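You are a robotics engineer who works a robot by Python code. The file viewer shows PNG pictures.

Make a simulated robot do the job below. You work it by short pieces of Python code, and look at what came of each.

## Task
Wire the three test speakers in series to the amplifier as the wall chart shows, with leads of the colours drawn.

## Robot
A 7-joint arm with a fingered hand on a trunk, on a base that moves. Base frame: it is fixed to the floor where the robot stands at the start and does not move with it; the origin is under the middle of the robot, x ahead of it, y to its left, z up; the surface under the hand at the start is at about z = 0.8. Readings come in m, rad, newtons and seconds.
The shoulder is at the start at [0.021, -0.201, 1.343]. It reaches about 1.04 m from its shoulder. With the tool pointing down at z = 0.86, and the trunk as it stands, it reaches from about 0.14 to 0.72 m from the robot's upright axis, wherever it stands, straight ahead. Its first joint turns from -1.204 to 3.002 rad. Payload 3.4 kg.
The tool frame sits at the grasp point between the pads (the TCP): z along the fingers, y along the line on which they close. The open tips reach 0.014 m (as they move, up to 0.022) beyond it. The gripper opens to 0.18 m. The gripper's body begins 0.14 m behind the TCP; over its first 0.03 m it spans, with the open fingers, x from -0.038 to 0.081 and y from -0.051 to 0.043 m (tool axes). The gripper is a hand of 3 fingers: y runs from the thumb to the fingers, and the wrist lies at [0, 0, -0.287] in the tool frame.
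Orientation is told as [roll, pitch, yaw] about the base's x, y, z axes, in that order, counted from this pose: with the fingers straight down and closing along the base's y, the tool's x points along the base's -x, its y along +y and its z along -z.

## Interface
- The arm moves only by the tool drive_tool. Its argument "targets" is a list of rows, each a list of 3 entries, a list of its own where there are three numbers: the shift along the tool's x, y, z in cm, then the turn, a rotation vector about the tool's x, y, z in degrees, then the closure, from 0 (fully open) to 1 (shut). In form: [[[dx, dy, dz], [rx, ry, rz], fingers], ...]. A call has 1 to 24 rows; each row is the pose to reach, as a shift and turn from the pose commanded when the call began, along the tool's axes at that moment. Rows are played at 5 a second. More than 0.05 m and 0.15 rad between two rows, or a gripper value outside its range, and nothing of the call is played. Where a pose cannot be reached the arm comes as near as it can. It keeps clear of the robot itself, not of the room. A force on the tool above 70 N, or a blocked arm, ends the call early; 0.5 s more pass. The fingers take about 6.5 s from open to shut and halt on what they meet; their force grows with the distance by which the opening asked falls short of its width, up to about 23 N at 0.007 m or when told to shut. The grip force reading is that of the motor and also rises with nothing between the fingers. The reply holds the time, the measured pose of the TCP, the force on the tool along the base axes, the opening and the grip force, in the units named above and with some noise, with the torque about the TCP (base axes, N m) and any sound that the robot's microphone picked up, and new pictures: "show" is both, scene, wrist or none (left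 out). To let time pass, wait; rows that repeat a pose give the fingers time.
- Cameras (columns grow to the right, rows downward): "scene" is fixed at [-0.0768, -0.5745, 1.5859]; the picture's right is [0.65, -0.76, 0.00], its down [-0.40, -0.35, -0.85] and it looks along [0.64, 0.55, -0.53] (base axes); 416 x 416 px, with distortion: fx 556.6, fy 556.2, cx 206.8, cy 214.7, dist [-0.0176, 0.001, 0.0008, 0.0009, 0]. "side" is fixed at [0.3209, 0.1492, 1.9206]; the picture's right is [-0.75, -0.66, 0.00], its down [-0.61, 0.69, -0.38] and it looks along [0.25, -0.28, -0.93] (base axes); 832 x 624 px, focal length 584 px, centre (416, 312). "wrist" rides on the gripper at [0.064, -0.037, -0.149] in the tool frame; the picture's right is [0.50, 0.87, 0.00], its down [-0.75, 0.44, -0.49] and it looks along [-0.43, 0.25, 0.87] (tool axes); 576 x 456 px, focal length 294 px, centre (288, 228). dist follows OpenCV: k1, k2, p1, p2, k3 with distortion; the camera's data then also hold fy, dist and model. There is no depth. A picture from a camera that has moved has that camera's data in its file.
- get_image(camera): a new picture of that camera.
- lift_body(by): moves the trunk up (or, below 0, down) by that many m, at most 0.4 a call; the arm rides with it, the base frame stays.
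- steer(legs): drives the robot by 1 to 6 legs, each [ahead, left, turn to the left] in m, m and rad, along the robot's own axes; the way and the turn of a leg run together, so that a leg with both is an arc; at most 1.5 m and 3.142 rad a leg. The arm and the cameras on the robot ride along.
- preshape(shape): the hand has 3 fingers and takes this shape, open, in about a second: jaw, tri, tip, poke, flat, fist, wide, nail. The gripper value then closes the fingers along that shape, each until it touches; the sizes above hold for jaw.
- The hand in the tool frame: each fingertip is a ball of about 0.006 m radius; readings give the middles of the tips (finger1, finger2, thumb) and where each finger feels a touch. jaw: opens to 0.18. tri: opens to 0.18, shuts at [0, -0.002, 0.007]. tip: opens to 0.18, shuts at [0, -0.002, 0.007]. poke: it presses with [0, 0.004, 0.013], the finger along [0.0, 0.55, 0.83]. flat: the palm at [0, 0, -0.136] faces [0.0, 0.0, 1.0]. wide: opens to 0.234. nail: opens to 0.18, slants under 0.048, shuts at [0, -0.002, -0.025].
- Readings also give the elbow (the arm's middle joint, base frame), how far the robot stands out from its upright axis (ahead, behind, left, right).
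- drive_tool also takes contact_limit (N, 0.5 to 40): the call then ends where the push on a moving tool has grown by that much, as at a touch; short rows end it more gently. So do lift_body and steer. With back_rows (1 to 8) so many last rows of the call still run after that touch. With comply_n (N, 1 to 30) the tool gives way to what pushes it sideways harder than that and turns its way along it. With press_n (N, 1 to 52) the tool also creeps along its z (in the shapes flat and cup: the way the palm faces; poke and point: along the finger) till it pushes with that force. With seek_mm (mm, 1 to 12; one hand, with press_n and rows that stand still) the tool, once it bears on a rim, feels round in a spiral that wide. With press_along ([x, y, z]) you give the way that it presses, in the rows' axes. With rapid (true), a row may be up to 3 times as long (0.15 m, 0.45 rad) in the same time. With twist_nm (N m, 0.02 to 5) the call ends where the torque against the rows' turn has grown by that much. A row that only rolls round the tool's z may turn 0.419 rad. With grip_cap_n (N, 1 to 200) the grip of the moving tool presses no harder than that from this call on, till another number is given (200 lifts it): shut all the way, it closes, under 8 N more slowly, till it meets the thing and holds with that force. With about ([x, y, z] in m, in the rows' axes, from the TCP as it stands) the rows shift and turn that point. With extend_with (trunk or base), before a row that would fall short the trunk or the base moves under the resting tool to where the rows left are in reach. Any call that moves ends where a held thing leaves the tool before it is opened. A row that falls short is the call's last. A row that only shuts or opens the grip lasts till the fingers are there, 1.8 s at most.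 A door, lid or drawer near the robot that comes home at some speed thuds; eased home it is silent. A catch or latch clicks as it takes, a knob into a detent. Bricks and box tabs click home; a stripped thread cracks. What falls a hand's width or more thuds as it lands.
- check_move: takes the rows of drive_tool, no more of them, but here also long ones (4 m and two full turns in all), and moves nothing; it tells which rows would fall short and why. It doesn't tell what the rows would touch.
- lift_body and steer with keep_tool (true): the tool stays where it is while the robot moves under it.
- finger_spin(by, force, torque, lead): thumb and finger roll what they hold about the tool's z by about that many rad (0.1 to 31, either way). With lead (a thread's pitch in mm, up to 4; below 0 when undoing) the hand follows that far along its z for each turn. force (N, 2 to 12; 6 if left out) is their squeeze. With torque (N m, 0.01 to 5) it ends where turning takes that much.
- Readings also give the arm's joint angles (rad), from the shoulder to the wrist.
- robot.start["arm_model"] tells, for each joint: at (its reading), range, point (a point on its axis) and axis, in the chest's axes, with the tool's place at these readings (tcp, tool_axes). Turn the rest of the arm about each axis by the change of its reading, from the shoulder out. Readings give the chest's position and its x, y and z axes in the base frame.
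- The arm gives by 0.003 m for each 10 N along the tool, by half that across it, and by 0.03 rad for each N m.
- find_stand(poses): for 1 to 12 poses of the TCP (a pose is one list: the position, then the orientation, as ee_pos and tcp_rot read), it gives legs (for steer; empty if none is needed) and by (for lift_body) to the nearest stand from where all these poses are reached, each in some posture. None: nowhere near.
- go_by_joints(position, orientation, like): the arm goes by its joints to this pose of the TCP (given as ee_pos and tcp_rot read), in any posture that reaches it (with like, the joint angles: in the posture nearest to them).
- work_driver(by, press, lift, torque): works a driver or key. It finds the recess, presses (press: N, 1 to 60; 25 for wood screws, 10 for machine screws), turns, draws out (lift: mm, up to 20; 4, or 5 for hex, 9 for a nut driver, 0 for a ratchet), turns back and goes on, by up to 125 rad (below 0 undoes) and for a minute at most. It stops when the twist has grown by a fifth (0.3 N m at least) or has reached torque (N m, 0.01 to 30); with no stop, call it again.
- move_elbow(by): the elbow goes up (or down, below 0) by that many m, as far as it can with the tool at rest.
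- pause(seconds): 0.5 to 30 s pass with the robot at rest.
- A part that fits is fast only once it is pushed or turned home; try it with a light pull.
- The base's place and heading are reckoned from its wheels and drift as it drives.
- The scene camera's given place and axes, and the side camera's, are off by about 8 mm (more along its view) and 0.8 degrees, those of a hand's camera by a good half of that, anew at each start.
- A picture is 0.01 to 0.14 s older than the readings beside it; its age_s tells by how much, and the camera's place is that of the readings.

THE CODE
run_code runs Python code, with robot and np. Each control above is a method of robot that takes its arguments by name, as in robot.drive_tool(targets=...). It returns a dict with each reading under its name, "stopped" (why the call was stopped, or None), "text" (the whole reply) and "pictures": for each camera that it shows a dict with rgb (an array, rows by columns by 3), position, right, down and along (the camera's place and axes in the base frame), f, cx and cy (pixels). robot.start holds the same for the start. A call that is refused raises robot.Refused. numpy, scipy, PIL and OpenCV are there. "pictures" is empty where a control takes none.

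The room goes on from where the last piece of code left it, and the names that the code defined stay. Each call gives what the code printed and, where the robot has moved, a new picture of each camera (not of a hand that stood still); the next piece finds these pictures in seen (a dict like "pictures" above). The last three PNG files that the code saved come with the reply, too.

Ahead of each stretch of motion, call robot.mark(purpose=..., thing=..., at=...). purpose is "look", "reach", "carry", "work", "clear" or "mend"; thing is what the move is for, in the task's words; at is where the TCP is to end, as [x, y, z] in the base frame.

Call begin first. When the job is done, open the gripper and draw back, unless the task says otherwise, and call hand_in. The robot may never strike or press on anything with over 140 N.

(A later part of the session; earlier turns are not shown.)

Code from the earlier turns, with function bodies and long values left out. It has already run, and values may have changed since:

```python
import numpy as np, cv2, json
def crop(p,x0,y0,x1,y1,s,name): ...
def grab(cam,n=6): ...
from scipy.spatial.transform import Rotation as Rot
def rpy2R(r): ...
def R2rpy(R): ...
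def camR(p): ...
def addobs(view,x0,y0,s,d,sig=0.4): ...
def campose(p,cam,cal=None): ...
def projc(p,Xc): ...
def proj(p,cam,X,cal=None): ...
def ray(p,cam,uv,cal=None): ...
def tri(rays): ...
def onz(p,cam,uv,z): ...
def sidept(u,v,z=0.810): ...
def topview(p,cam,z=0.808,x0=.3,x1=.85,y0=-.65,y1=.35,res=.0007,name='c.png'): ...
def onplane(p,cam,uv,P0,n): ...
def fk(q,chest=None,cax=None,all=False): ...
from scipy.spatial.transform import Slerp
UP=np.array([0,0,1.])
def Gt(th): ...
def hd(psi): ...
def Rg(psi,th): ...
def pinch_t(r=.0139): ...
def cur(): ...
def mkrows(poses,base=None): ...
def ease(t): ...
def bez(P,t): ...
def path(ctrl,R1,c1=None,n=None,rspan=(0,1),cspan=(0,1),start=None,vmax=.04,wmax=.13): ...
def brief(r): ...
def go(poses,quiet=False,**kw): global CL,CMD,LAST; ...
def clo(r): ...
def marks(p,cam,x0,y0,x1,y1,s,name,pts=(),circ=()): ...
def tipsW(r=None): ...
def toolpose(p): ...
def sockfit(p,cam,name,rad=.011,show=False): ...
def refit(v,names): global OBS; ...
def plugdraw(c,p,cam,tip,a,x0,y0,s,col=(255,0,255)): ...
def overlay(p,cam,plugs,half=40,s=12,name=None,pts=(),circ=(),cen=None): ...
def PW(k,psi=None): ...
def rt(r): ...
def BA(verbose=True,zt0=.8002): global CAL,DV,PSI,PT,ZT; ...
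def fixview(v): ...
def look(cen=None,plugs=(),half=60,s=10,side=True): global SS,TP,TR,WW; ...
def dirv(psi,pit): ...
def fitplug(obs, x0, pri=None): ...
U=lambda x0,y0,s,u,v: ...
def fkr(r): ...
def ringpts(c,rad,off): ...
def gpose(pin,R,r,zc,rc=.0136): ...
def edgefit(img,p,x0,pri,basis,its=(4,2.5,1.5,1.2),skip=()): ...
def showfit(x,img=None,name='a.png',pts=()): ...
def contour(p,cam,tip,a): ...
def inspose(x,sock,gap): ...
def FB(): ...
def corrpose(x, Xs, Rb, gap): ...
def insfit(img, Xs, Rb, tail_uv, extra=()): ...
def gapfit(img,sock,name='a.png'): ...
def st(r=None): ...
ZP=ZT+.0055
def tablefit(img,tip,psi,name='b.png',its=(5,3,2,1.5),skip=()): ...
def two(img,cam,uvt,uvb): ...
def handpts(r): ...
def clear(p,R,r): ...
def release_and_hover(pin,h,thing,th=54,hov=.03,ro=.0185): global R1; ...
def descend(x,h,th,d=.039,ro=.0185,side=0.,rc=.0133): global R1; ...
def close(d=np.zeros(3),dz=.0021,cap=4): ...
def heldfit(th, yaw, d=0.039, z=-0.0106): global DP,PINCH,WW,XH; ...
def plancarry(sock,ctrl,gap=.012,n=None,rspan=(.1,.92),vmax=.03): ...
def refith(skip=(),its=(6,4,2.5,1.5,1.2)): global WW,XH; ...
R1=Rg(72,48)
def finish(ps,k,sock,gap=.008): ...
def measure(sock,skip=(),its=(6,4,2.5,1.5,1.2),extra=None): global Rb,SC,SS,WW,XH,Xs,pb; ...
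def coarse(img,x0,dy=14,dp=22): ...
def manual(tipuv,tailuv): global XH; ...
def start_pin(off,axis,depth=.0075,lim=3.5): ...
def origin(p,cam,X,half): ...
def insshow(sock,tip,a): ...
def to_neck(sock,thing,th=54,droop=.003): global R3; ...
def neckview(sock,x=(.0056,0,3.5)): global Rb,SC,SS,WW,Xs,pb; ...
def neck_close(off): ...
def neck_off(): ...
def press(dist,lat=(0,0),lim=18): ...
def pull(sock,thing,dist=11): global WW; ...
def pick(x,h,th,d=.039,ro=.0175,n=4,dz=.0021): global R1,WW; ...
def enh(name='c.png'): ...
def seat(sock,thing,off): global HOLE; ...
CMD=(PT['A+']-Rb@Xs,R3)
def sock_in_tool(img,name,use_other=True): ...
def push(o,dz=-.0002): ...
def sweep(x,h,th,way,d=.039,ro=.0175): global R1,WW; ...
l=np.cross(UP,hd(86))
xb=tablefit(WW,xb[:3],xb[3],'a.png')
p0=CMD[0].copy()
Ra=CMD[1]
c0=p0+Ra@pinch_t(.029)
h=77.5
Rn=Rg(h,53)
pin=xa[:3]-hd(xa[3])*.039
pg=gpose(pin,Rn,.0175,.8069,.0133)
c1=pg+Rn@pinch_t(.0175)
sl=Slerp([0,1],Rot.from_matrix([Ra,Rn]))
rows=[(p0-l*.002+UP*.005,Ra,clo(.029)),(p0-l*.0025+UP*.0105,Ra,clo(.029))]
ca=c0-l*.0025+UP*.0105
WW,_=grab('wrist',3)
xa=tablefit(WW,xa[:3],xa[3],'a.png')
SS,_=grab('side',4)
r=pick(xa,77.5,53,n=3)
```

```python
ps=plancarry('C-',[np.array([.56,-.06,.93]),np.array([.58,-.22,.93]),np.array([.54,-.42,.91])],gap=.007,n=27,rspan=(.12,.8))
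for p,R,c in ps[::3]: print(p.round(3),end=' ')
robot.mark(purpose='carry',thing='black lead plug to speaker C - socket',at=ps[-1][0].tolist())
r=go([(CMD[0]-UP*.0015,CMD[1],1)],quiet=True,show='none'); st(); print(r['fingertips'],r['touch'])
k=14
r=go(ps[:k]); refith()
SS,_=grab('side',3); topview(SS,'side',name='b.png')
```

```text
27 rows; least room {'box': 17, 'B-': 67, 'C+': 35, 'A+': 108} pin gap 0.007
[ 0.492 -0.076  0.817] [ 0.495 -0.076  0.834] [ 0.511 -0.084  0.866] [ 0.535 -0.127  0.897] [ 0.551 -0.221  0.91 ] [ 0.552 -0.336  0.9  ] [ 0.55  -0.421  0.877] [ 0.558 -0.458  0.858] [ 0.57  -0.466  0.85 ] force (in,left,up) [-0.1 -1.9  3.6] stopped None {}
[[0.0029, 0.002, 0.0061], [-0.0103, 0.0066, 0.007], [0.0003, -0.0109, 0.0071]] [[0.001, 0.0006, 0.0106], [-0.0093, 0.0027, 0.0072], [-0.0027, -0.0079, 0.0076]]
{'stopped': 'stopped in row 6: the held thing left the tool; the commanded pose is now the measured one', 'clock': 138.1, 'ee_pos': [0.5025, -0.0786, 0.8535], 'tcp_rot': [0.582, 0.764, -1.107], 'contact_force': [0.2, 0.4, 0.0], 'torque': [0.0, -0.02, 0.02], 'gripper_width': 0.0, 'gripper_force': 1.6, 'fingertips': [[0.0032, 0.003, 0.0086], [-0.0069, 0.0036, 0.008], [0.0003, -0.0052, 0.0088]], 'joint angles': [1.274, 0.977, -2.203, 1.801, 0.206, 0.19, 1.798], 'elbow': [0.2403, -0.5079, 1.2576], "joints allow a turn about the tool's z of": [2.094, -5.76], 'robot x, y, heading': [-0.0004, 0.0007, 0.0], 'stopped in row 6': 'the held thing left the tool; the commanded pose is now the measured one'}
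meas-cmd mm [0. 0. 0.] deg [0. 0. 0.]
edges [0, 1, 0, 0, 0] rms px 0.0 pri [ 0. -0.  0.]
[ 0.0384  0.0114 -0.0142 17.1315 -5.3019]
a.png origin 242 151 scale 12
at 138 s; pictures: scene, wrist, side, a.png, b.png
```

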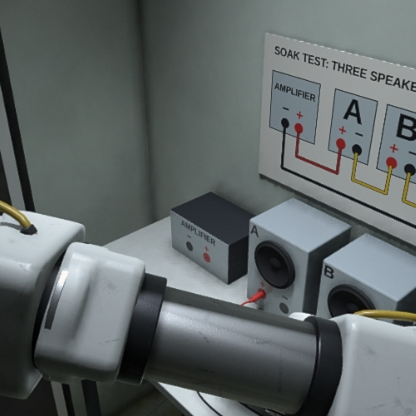

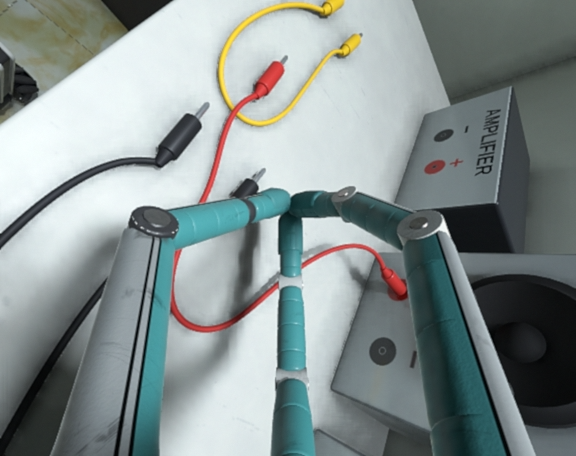

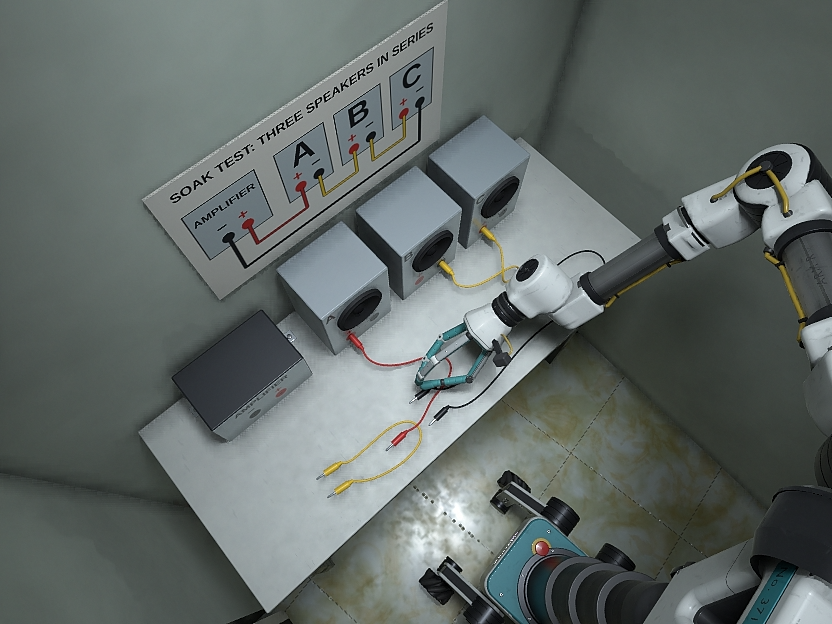

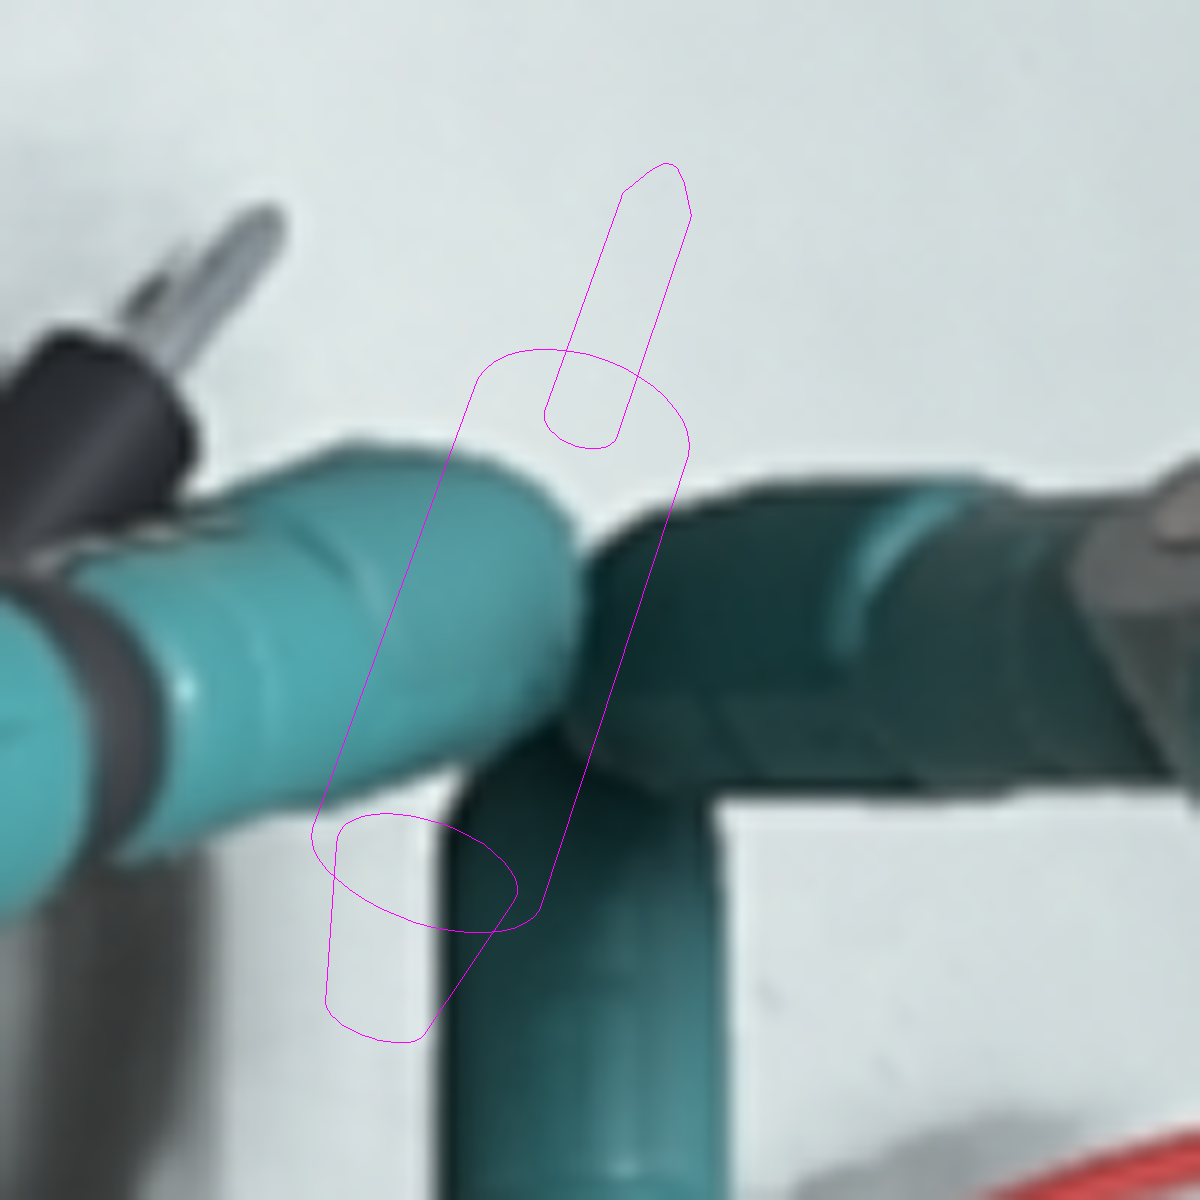

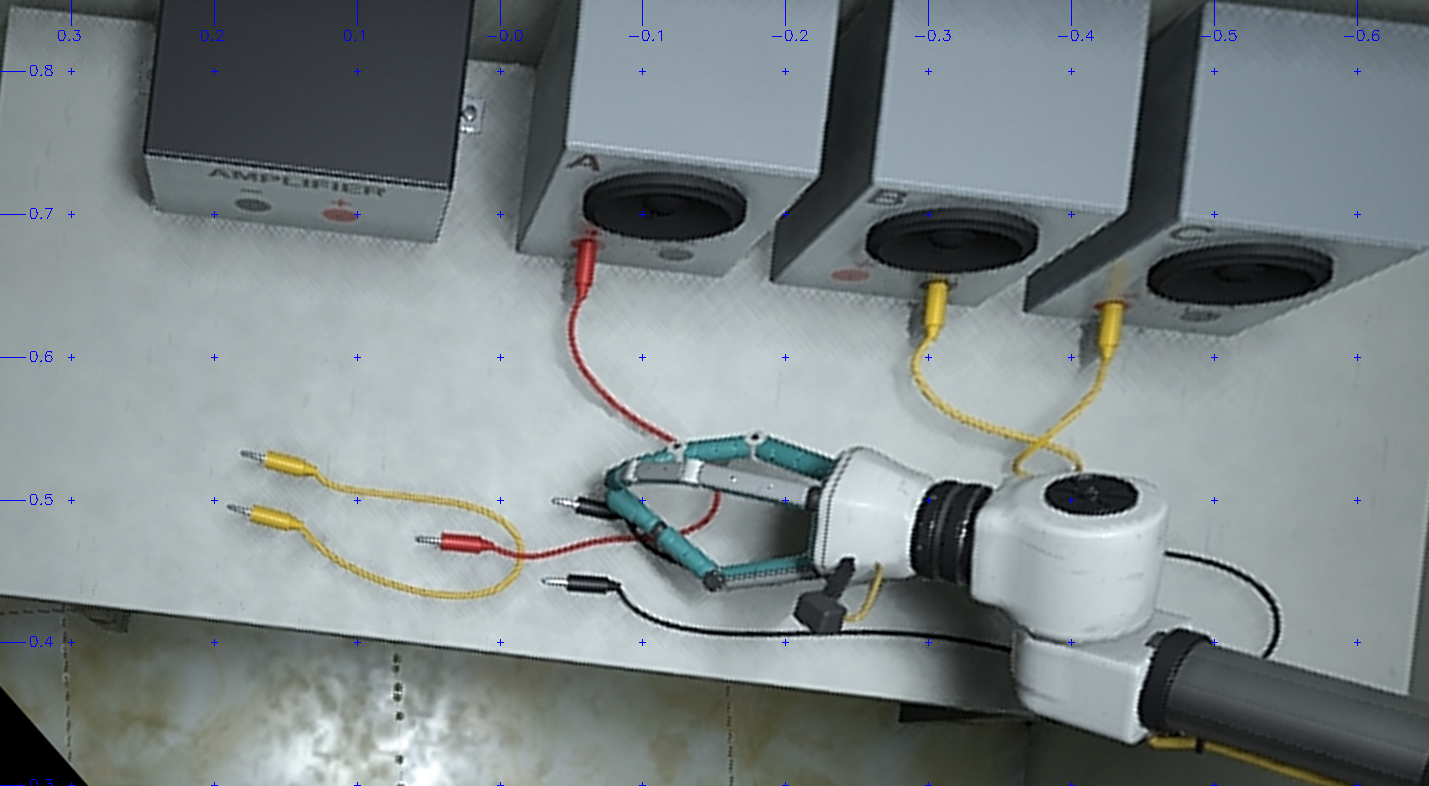

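```python
xa=tablefit(WW,np.array([.4995,-.037,ZP]),78,'a.png',skip=(3,))
tp,tR=toolpose(WW); CMD=((CMD[0]+tp)/2,Slerp([0,1],Rot.from_matrix([CMD[1],tR]))(.5).as_matrix())
h=xa[3]-2; R1=Rg(h,56); pin=xa[:3]-hd(xa[3])*.039; pg=gpose(pin,R1,.0175,.8069,.0133)
print(h,pg)
if abs(xa[3]-78)<6:
    robot.mark(purpose='mend',thing='black lead plug, grip it anew',at=pg.tolist())
    r=go(path([pg+UP*.025,pg+UP*.011],R1,clo(.0175),n=7,cspan=(0,.6)),grip_cap_n=4)
    WW,_=grab('wrist',3); xa=tablefit(WW,xa[:3],xa[3],'a.png')
    SS,_=grab('side',4); topview(SS,'side',z=.804,x0=.40,x1=.56,y0=-.14,y1=.08,res=.0002,name='b.png')
```

```text
edges [15, 11, 0, 0, 3] rms px 0.31 pri [-0.  0.]
a.png origin 171 116 scale 7
[ 0.5004 -0.0369  0.8059 78.1741  0.0009]
76.17405908738034 [ 0.4919 -0.0771  0.8181]
{'stopped': None, 'clock': 139.9, 'ee_pos': [0.4919, -0.0761, 0.8281], 'tcp_rot': [0.639, 0.801, -1.014], 'contact_force': [0.1, 1.2, 1.2], 'torque': [-0.02, 0.01, 0.0], 'gripper_width': 0.0229, 'gripper_force': 0.0, 'fingertips': [[0.0154, 0.0094, 0.007], [-0.0152, 0.0097, 0.0068], [-0.0004, -0.0173, 0.0066]], 'joint angles': [1.159, 0.958, -2.138, 1.712, 0.22, 0.3, 1.702], 'elbow': [0.2386, -0.5, 1.2281], "joints allow a turn about the tool's z of": [1.92, -5.585], 'robot x, y, heading': [-0.0005, 0.0007, 0.0]}
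meas-cmd mm [-0.0191  0.9643 -0.9684] deg [ 0.0292 -0.0336 -0.2326]
edges [19, 17, 5, 9, 3] rms px 0.26 pri [-0.1 -0.1]
a.png origin 202 126 scale 7
[ 0.4988 -0.0374  0.8059 78.423  -0.0074]
at 140 s; pictures: scene, wrist, side, a.png, b.png
```

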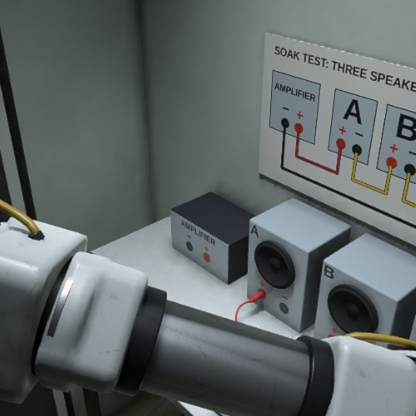

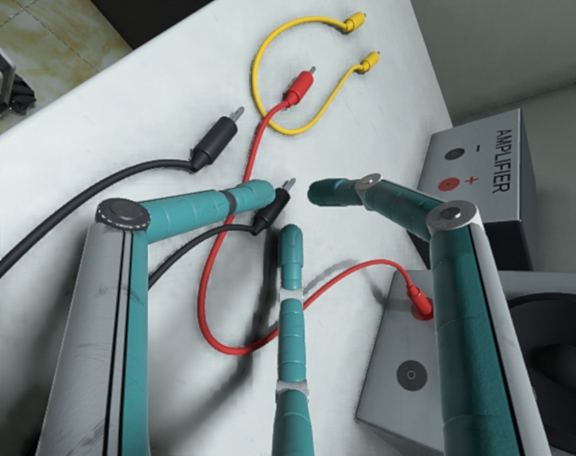

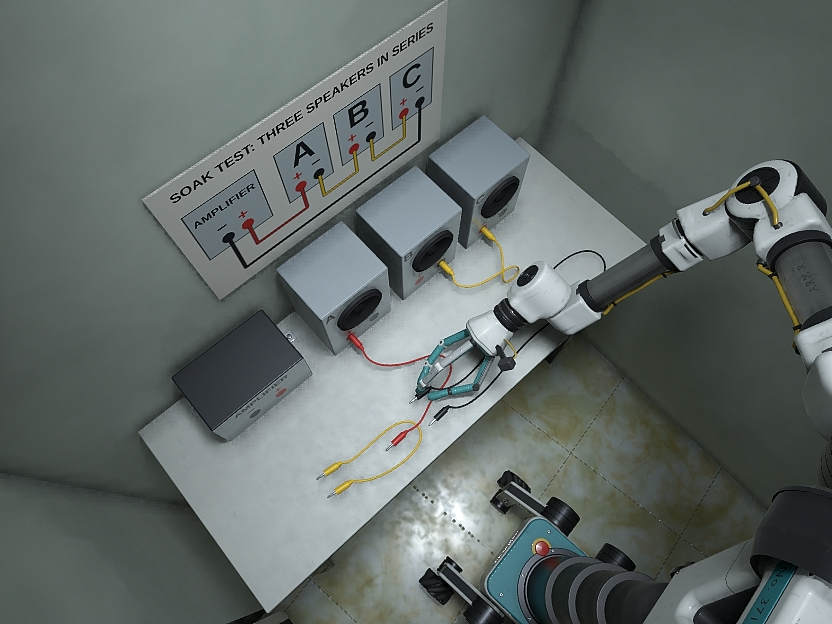

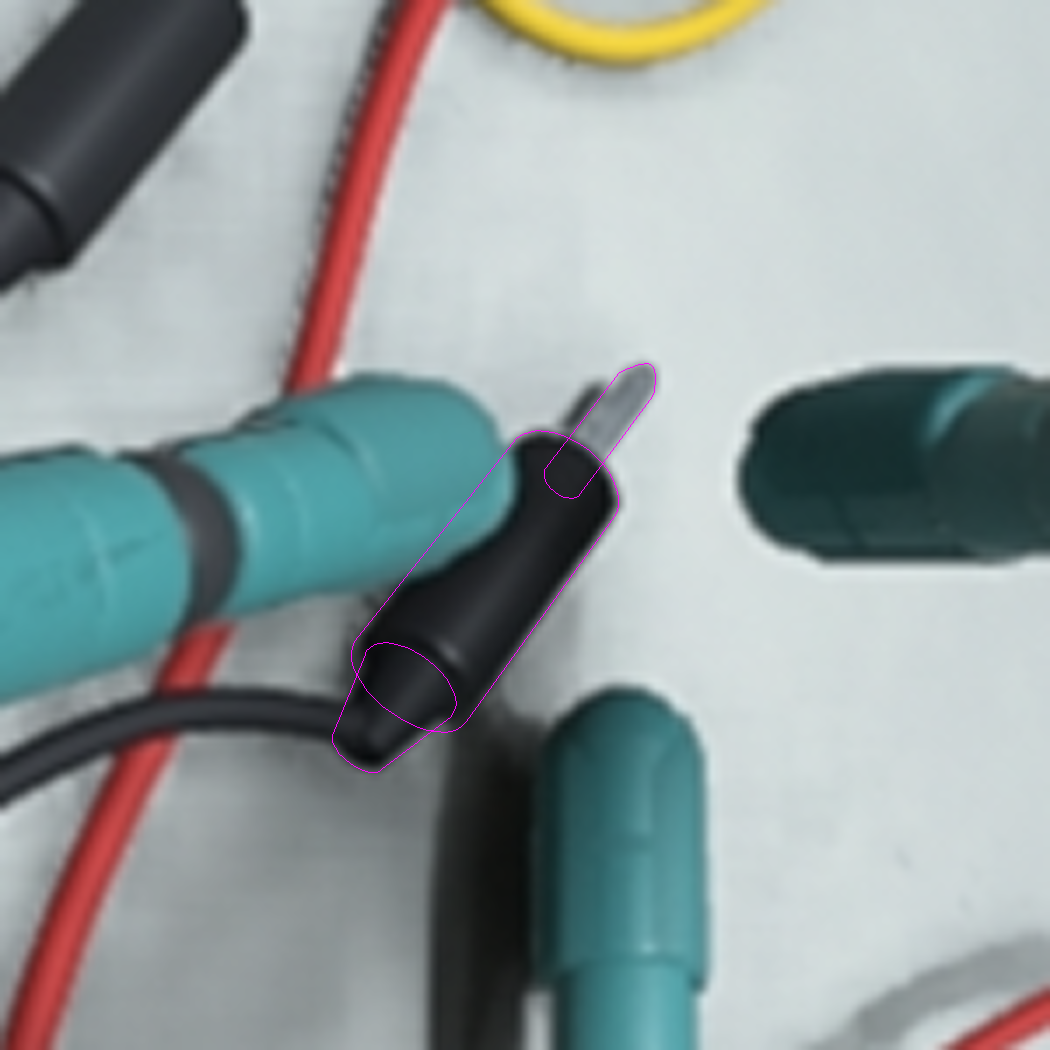

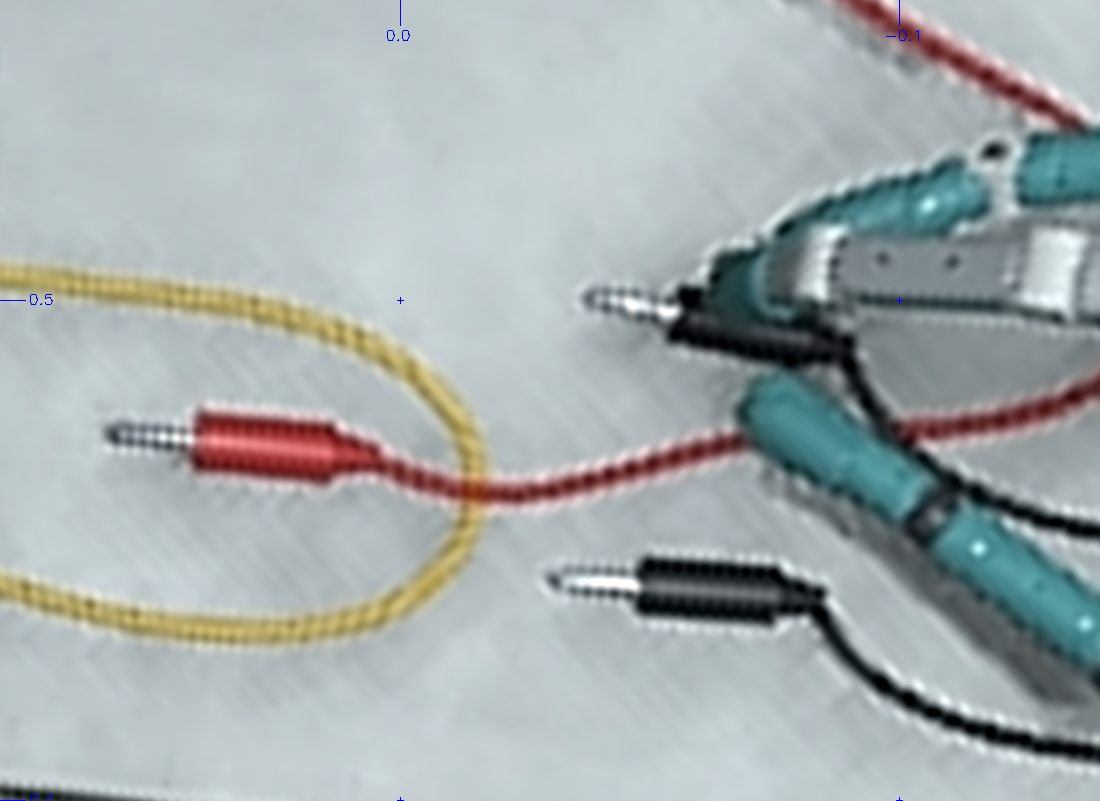

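```python
xa=np.array([.4998,-.037,ZP,78.3,0]); h=77; R1=Rg(h,53); l=np.cross(UP,hd(xa[3])); pin=xa[:3]-hd(xa[3])*.039
cg=gpose(pin,R1,.0175,.8069,.0133)+R1@pinch_t(.0175)
def row(s,z,rr,f=0): return (cg+l*s/1000+UP*z/1000+hd(xa[3])*f/1000-R1@pinch_t(rr),R1,clo(rr))
e=row(2.5,1,.0175); rows=path([e[0]],R1,e[2],n=3)
rows+=[row(2.5+10*t,.5,.0175+.0115*t,-3*t) for t in np.arange(1,7)/6]
robot.mark(purpose='mend',thing='red cable, draw it aside from the black plug',at=rows[-1][0].tolist())
r=go(rows,contact_limit=10,quiet=True,show='none'); st()
SS,_=grab('side',3); topview(SS,'side',z=.804,x0=.40,x1=.56,y0=-.14,y1=.08,res=.0002,name='c.png')
if not r['stopped']:
    robot.mark(purpose='reach',thing='black lead plug',at=row(0,0,.0175)[0].tolist())
    rows=[row(10.7,5.5,.029,-3),row(10.3,11.5,.029,-3)]+[row(10.3-12*t,11.5-2*t+2*np.sin(np.pi*t),.029-.012*t,-3+3*t) for t in (.2,.4,.6,.8,1)]
    r=go(rows,quiet=True); st()
    WW,_=grab('wrist',3); xb=tablefit(WW,xa[:3],xa[3],'a.png')
    SS,_=grab('side',4); topview(SS,'side',z=.804,x0=.40,x1=.56,y0=-.14,y1=.08,res=.0002,name='b.png')
```

```text
force (in,left,up) [ 2.1 -0.5  5.1] stopped None {}
force (in,left,up) [0.  0.5 0. ] stopped None {}
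edges [20, 15, 5, 9, 3] rms px 0.26 pri [0.  0.1]
a.png origin 205 123 scale 7
[ 0.5    -0.0363  0.8059 78.2994  0.0127]
at 144 s; pictures: scene, wrist, side, c.png, a.png, b.png
```

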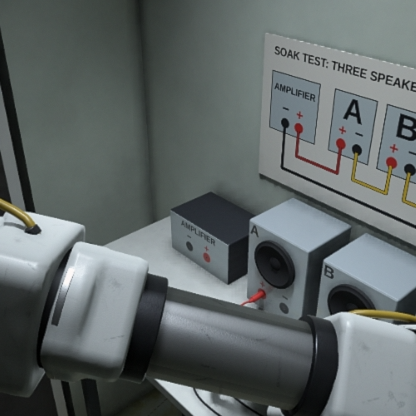

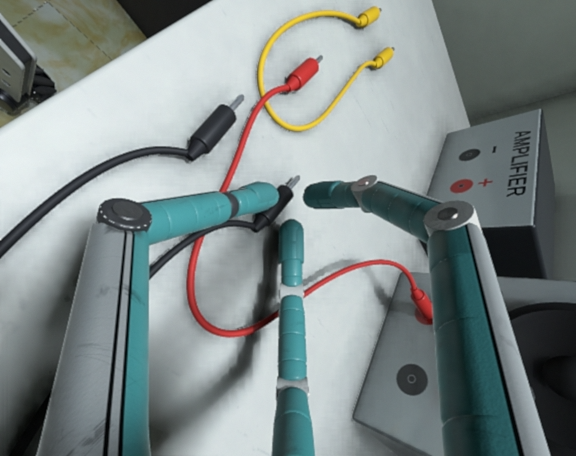

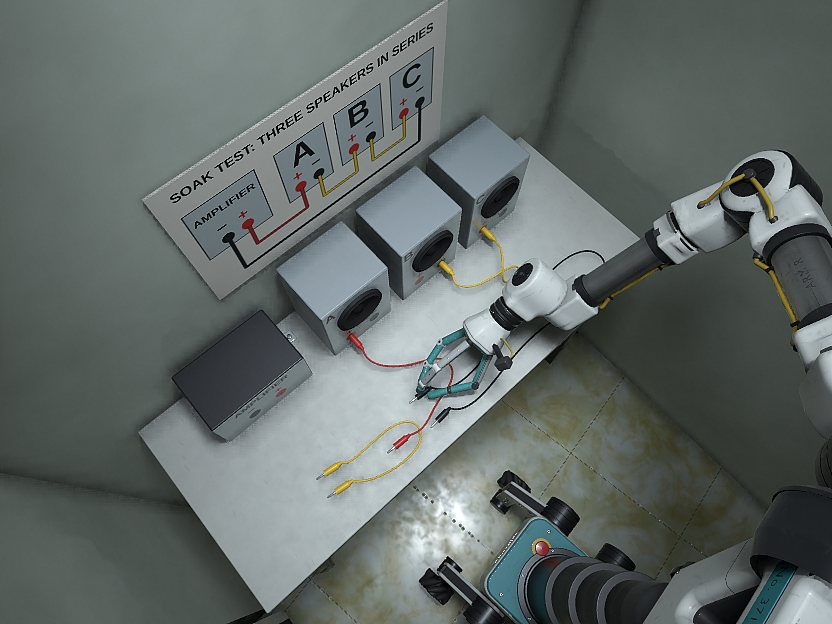

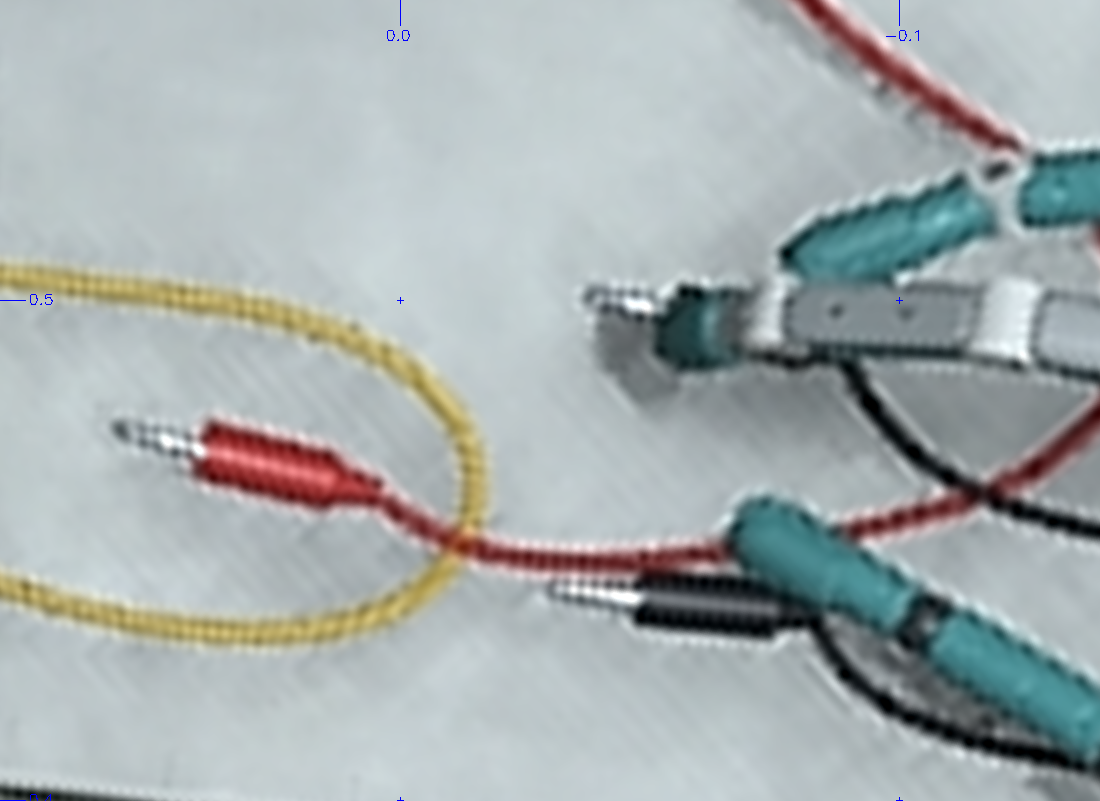

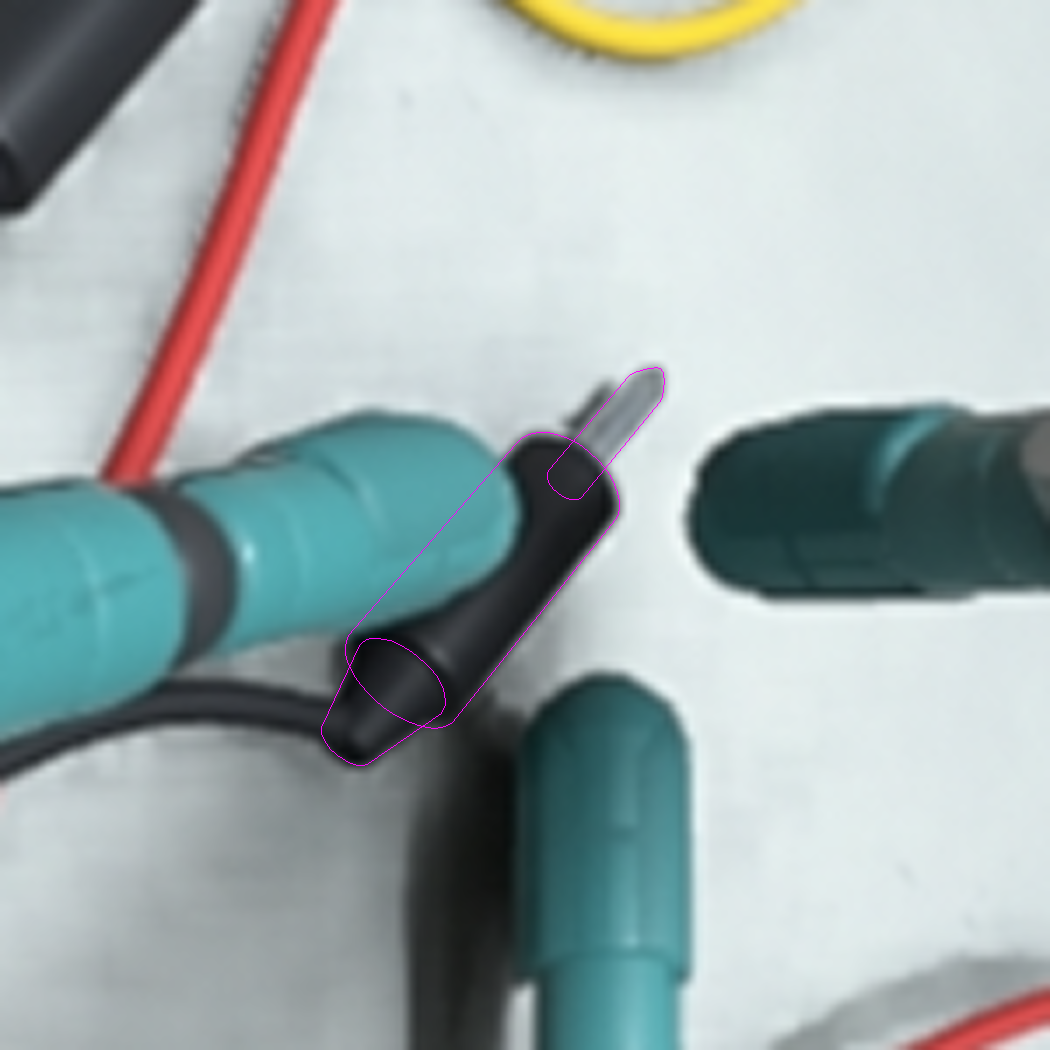

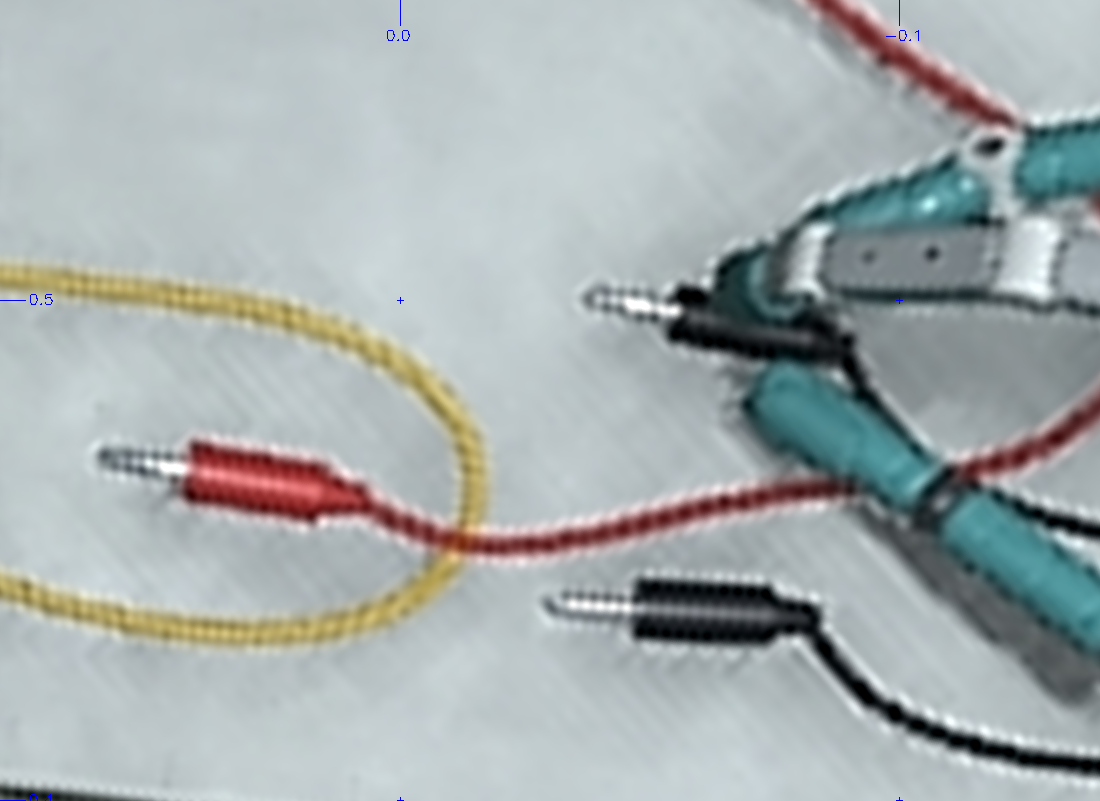

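```python
def pick2(x,h,th,d=.039,ro=.017,n=3,zc=.8060,side=0.):
    global R1,WW
    R1=Rg(h,th); pin=x[:3]-hd(x[3])*d+np.cross(UP,hd(h))*side; pg=gpose(pin,R1,ro,zc,.0133)
    r=go(path([pg],R1,clo(ro),n=n),contact_limit=9,quiet=True); st(); print(r['fingertips'],r.get('touch'))
    if r['stopped']: return r
    WW,_=grab('wrist',2); x=tablefit(WW,x[:3],x[3],'b.png'); tp,tR=toolpose(WW); e=x[:3]-hd(x[3])*d-(tp+tR@pinch_t(.0133)); print('offset mm',e*1000); e[2]=0
    if np.linalg.norm(e)>.0045: return r
    ft=np.array(r['fingertips']); rr=np.linalg.norm(ft[1:,:2],axis=1).mean()
    ex=np.clip((2.8-r['contact_force'][2])/2,-.5,1.6)/1000; dz=.0004+.4*(rr-.0133); print('extra',ex,'dz',dz)
    e=e*(np.linalg.norm(e)>.0007); p0=CMD[0]-UP*ex
    rows=[(p0+e*.7-UP*.0003,R1,clo(min(.016,ro))),(p0+e-UP*dz*.55,R1,clo(.014)),(p0+e-UP*(dz-.0001),R1,1)]+[(p0+e-UP*dz,R1,1)]*3
    r=go(rows,grip_cap_n=4,quiet=True); st(); print(r['gripper_force'],r['fingertips'],r.get('touch')); heldfit(th,x[3]-h); return r
r=pick2(xa,77,53,side=-.0005)
```

```text
force (in,left,up) [0.1 0.6 2.2] stopped None {}
[[0.0144, 0.0085, 0.0075], [-0.0149, 0.0079, 0.007], [-0.0004, -0.017, 0.0081]] [None, None, [-0.0033, -0.0183, 0.0148]]
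edges [20, 22, 5, 9, 3] rms px 0.27 pri [-0.1 -0. ]
b.png origin 215 123 scale 7
[ 0.4994 -0.0368  0.8059 78.3813 -0.0025]
offset mm [-0.8129 -0.804  -1.674 ]
extra 0.0002999999999999998 dz 0.0018538922762461466
force (in,left,up) [-0.6 -0.6  2.1] stopped None {}
2.9 [[0.0071, 0.0045, 0.0054], [-0.0101, 0.0068, 0.0071], [-0.0005, -0.0133, 0.0065]] [None, [-0.0086, 0.0018, 0.0078], [-0.0036, -0.0124, 0.01]]
edges [20, 8, 3, 7, 3] rms px 0.33 pri [-0.   0.2]
XH [ 0.0425  0.0023 -0.0099  3.3643  1.0453] DP 0.04078248787731372 PINCH [ 0.0018 -0.0001 -0.0106]
a.png origin 242 151 scale 12
at 147 s; pictures: scene, wrist, side, b.png, a.png
```

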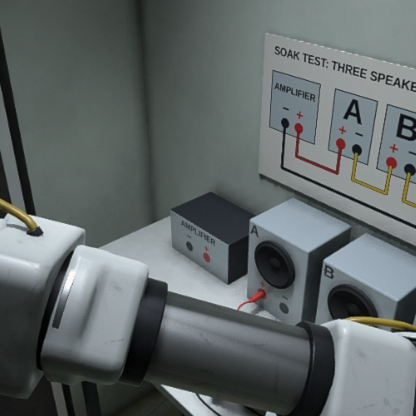

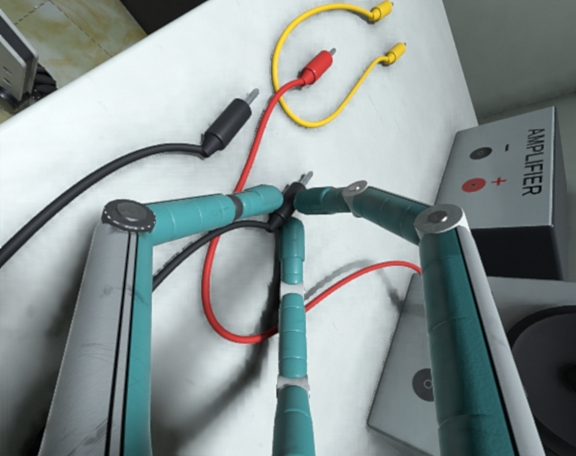

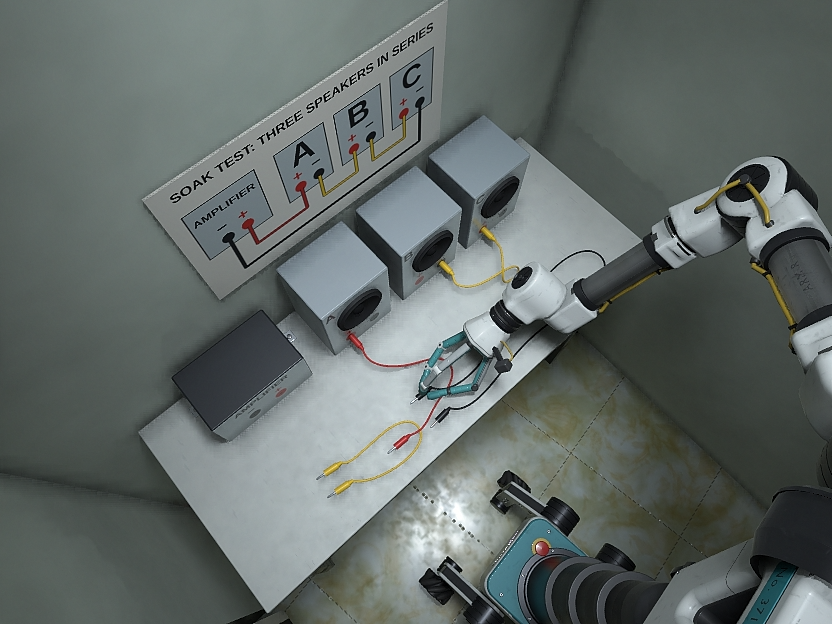

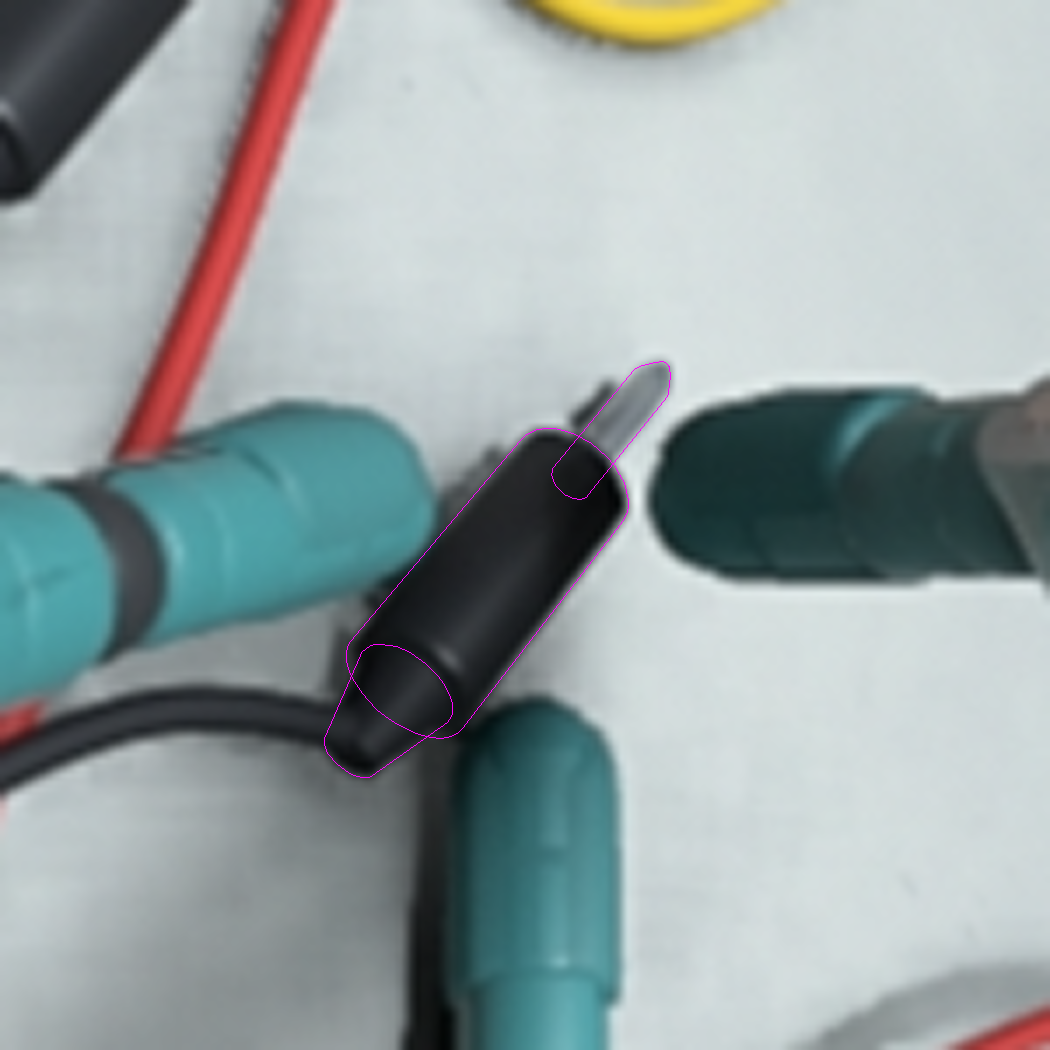

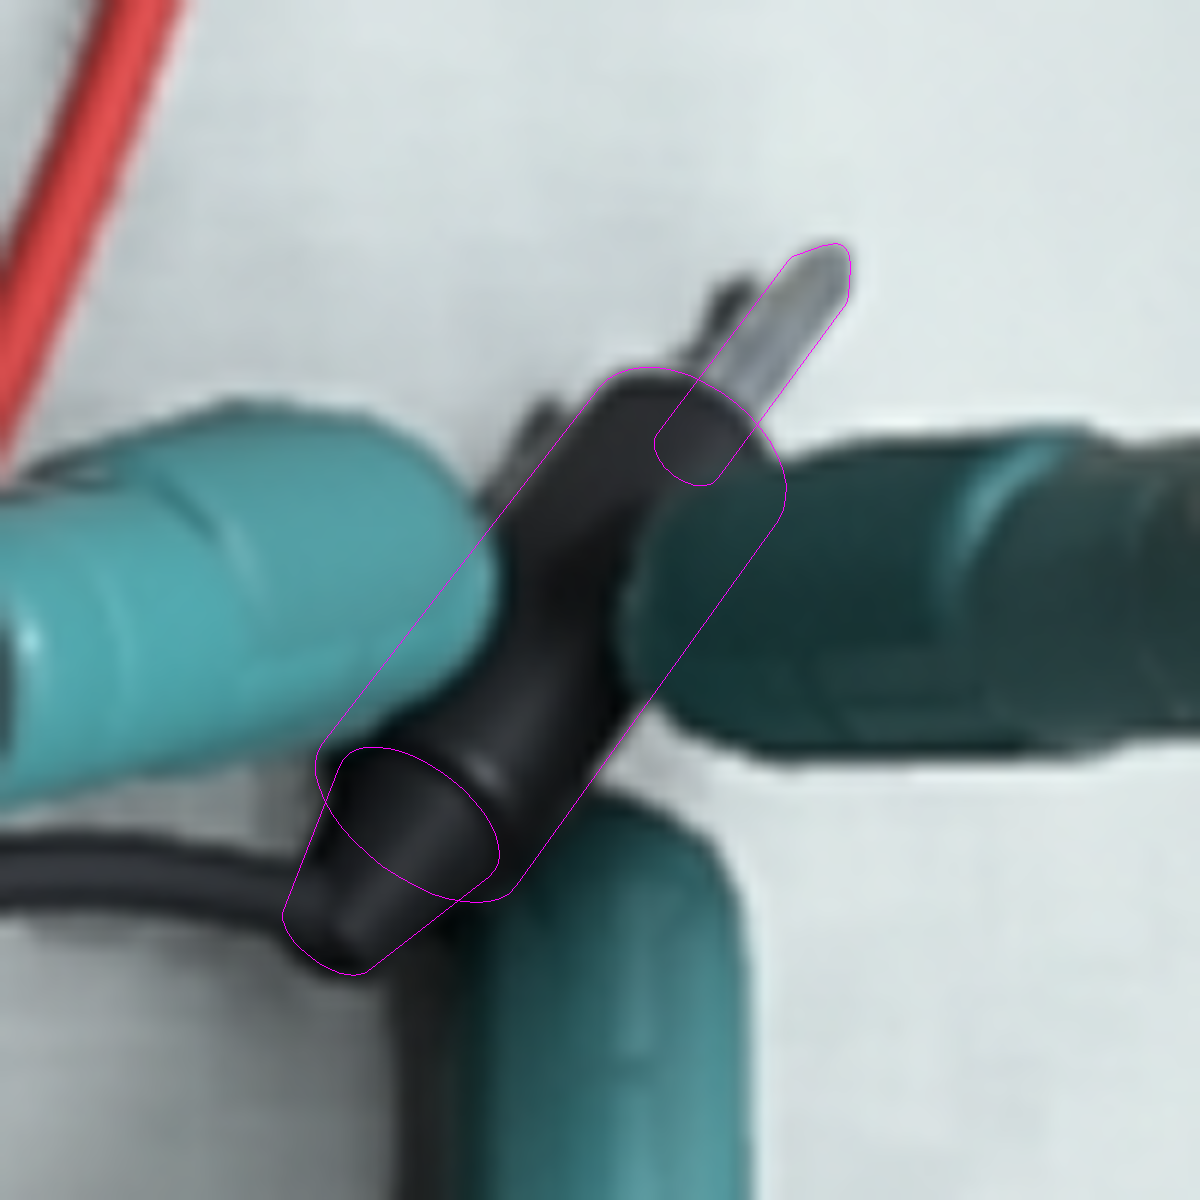

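```python
ps=plancarry('C-',[np.array([.56,-.06,.93]),np.array([.58,-.22,.93]),np.array([.54,-.42,.91])],gap=.005,n=27,rspan=(.12,.8))
robot.mark(purpose='carry',thing='black lead plug to speaker C - socket',at=ps[-1][0].tolist())
k=15
r=go(ps[:k]); 
if not r['stopped']: refith()
SS,_=grab('side',3); topview(SS,'side',name='b.png')
```

```text
27 rows; least room {'box': 17, 'B-': 67, 'C+': 35, 'A+': 109} pin gap 0.005
{'stopped': None, 'clock': 150.7, 'ee_pos': [0.5538, -0.2984, 0.9054], 'tcp_rot': [0.585, 0.763, -2.104], 'contact_force': [-0.1, -0.7, 0.3], 'torque': [0.01, -0.05, 0.01], 'gripper_width': 0.0133, 'gripper_force': 2.8, 'fingertips': [[0.0079, 0.0045, 0.005], [-0.0093, 0.0066, 0.0068], [0.0003, -0.0128, 0.0074]], 'touch': [None, [-0.0089, 0.0022, 0.0076], [-0.0034, -0.0093, 0.0077]], 'joint angles': [0.328, 1.309, -1.129, 2.039, -0.274, -0.49, 2.545], 'elbow': [0.0753, -0.5642, 1.225], "joints allow a turn about the tool's z of": [2.793, -6.283], 'robot x, y, heading': [-0.0005, 0.0007, 0.0]}
meas-cmd mm [1.3525 0.5514 0.2861] deg [-0.0183  0.0178  0.0585]
edges [11, 1, 6, 5, 3] rms px 0.52 pri [0.5 0.9 0.1]
[ 0.043   0.0002 -0.0121 -0.6628 -2.1357]
a.png origin 242 151 scale 12
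at 151 s; pictures: scene, wrist, side, a.png, b.png
```

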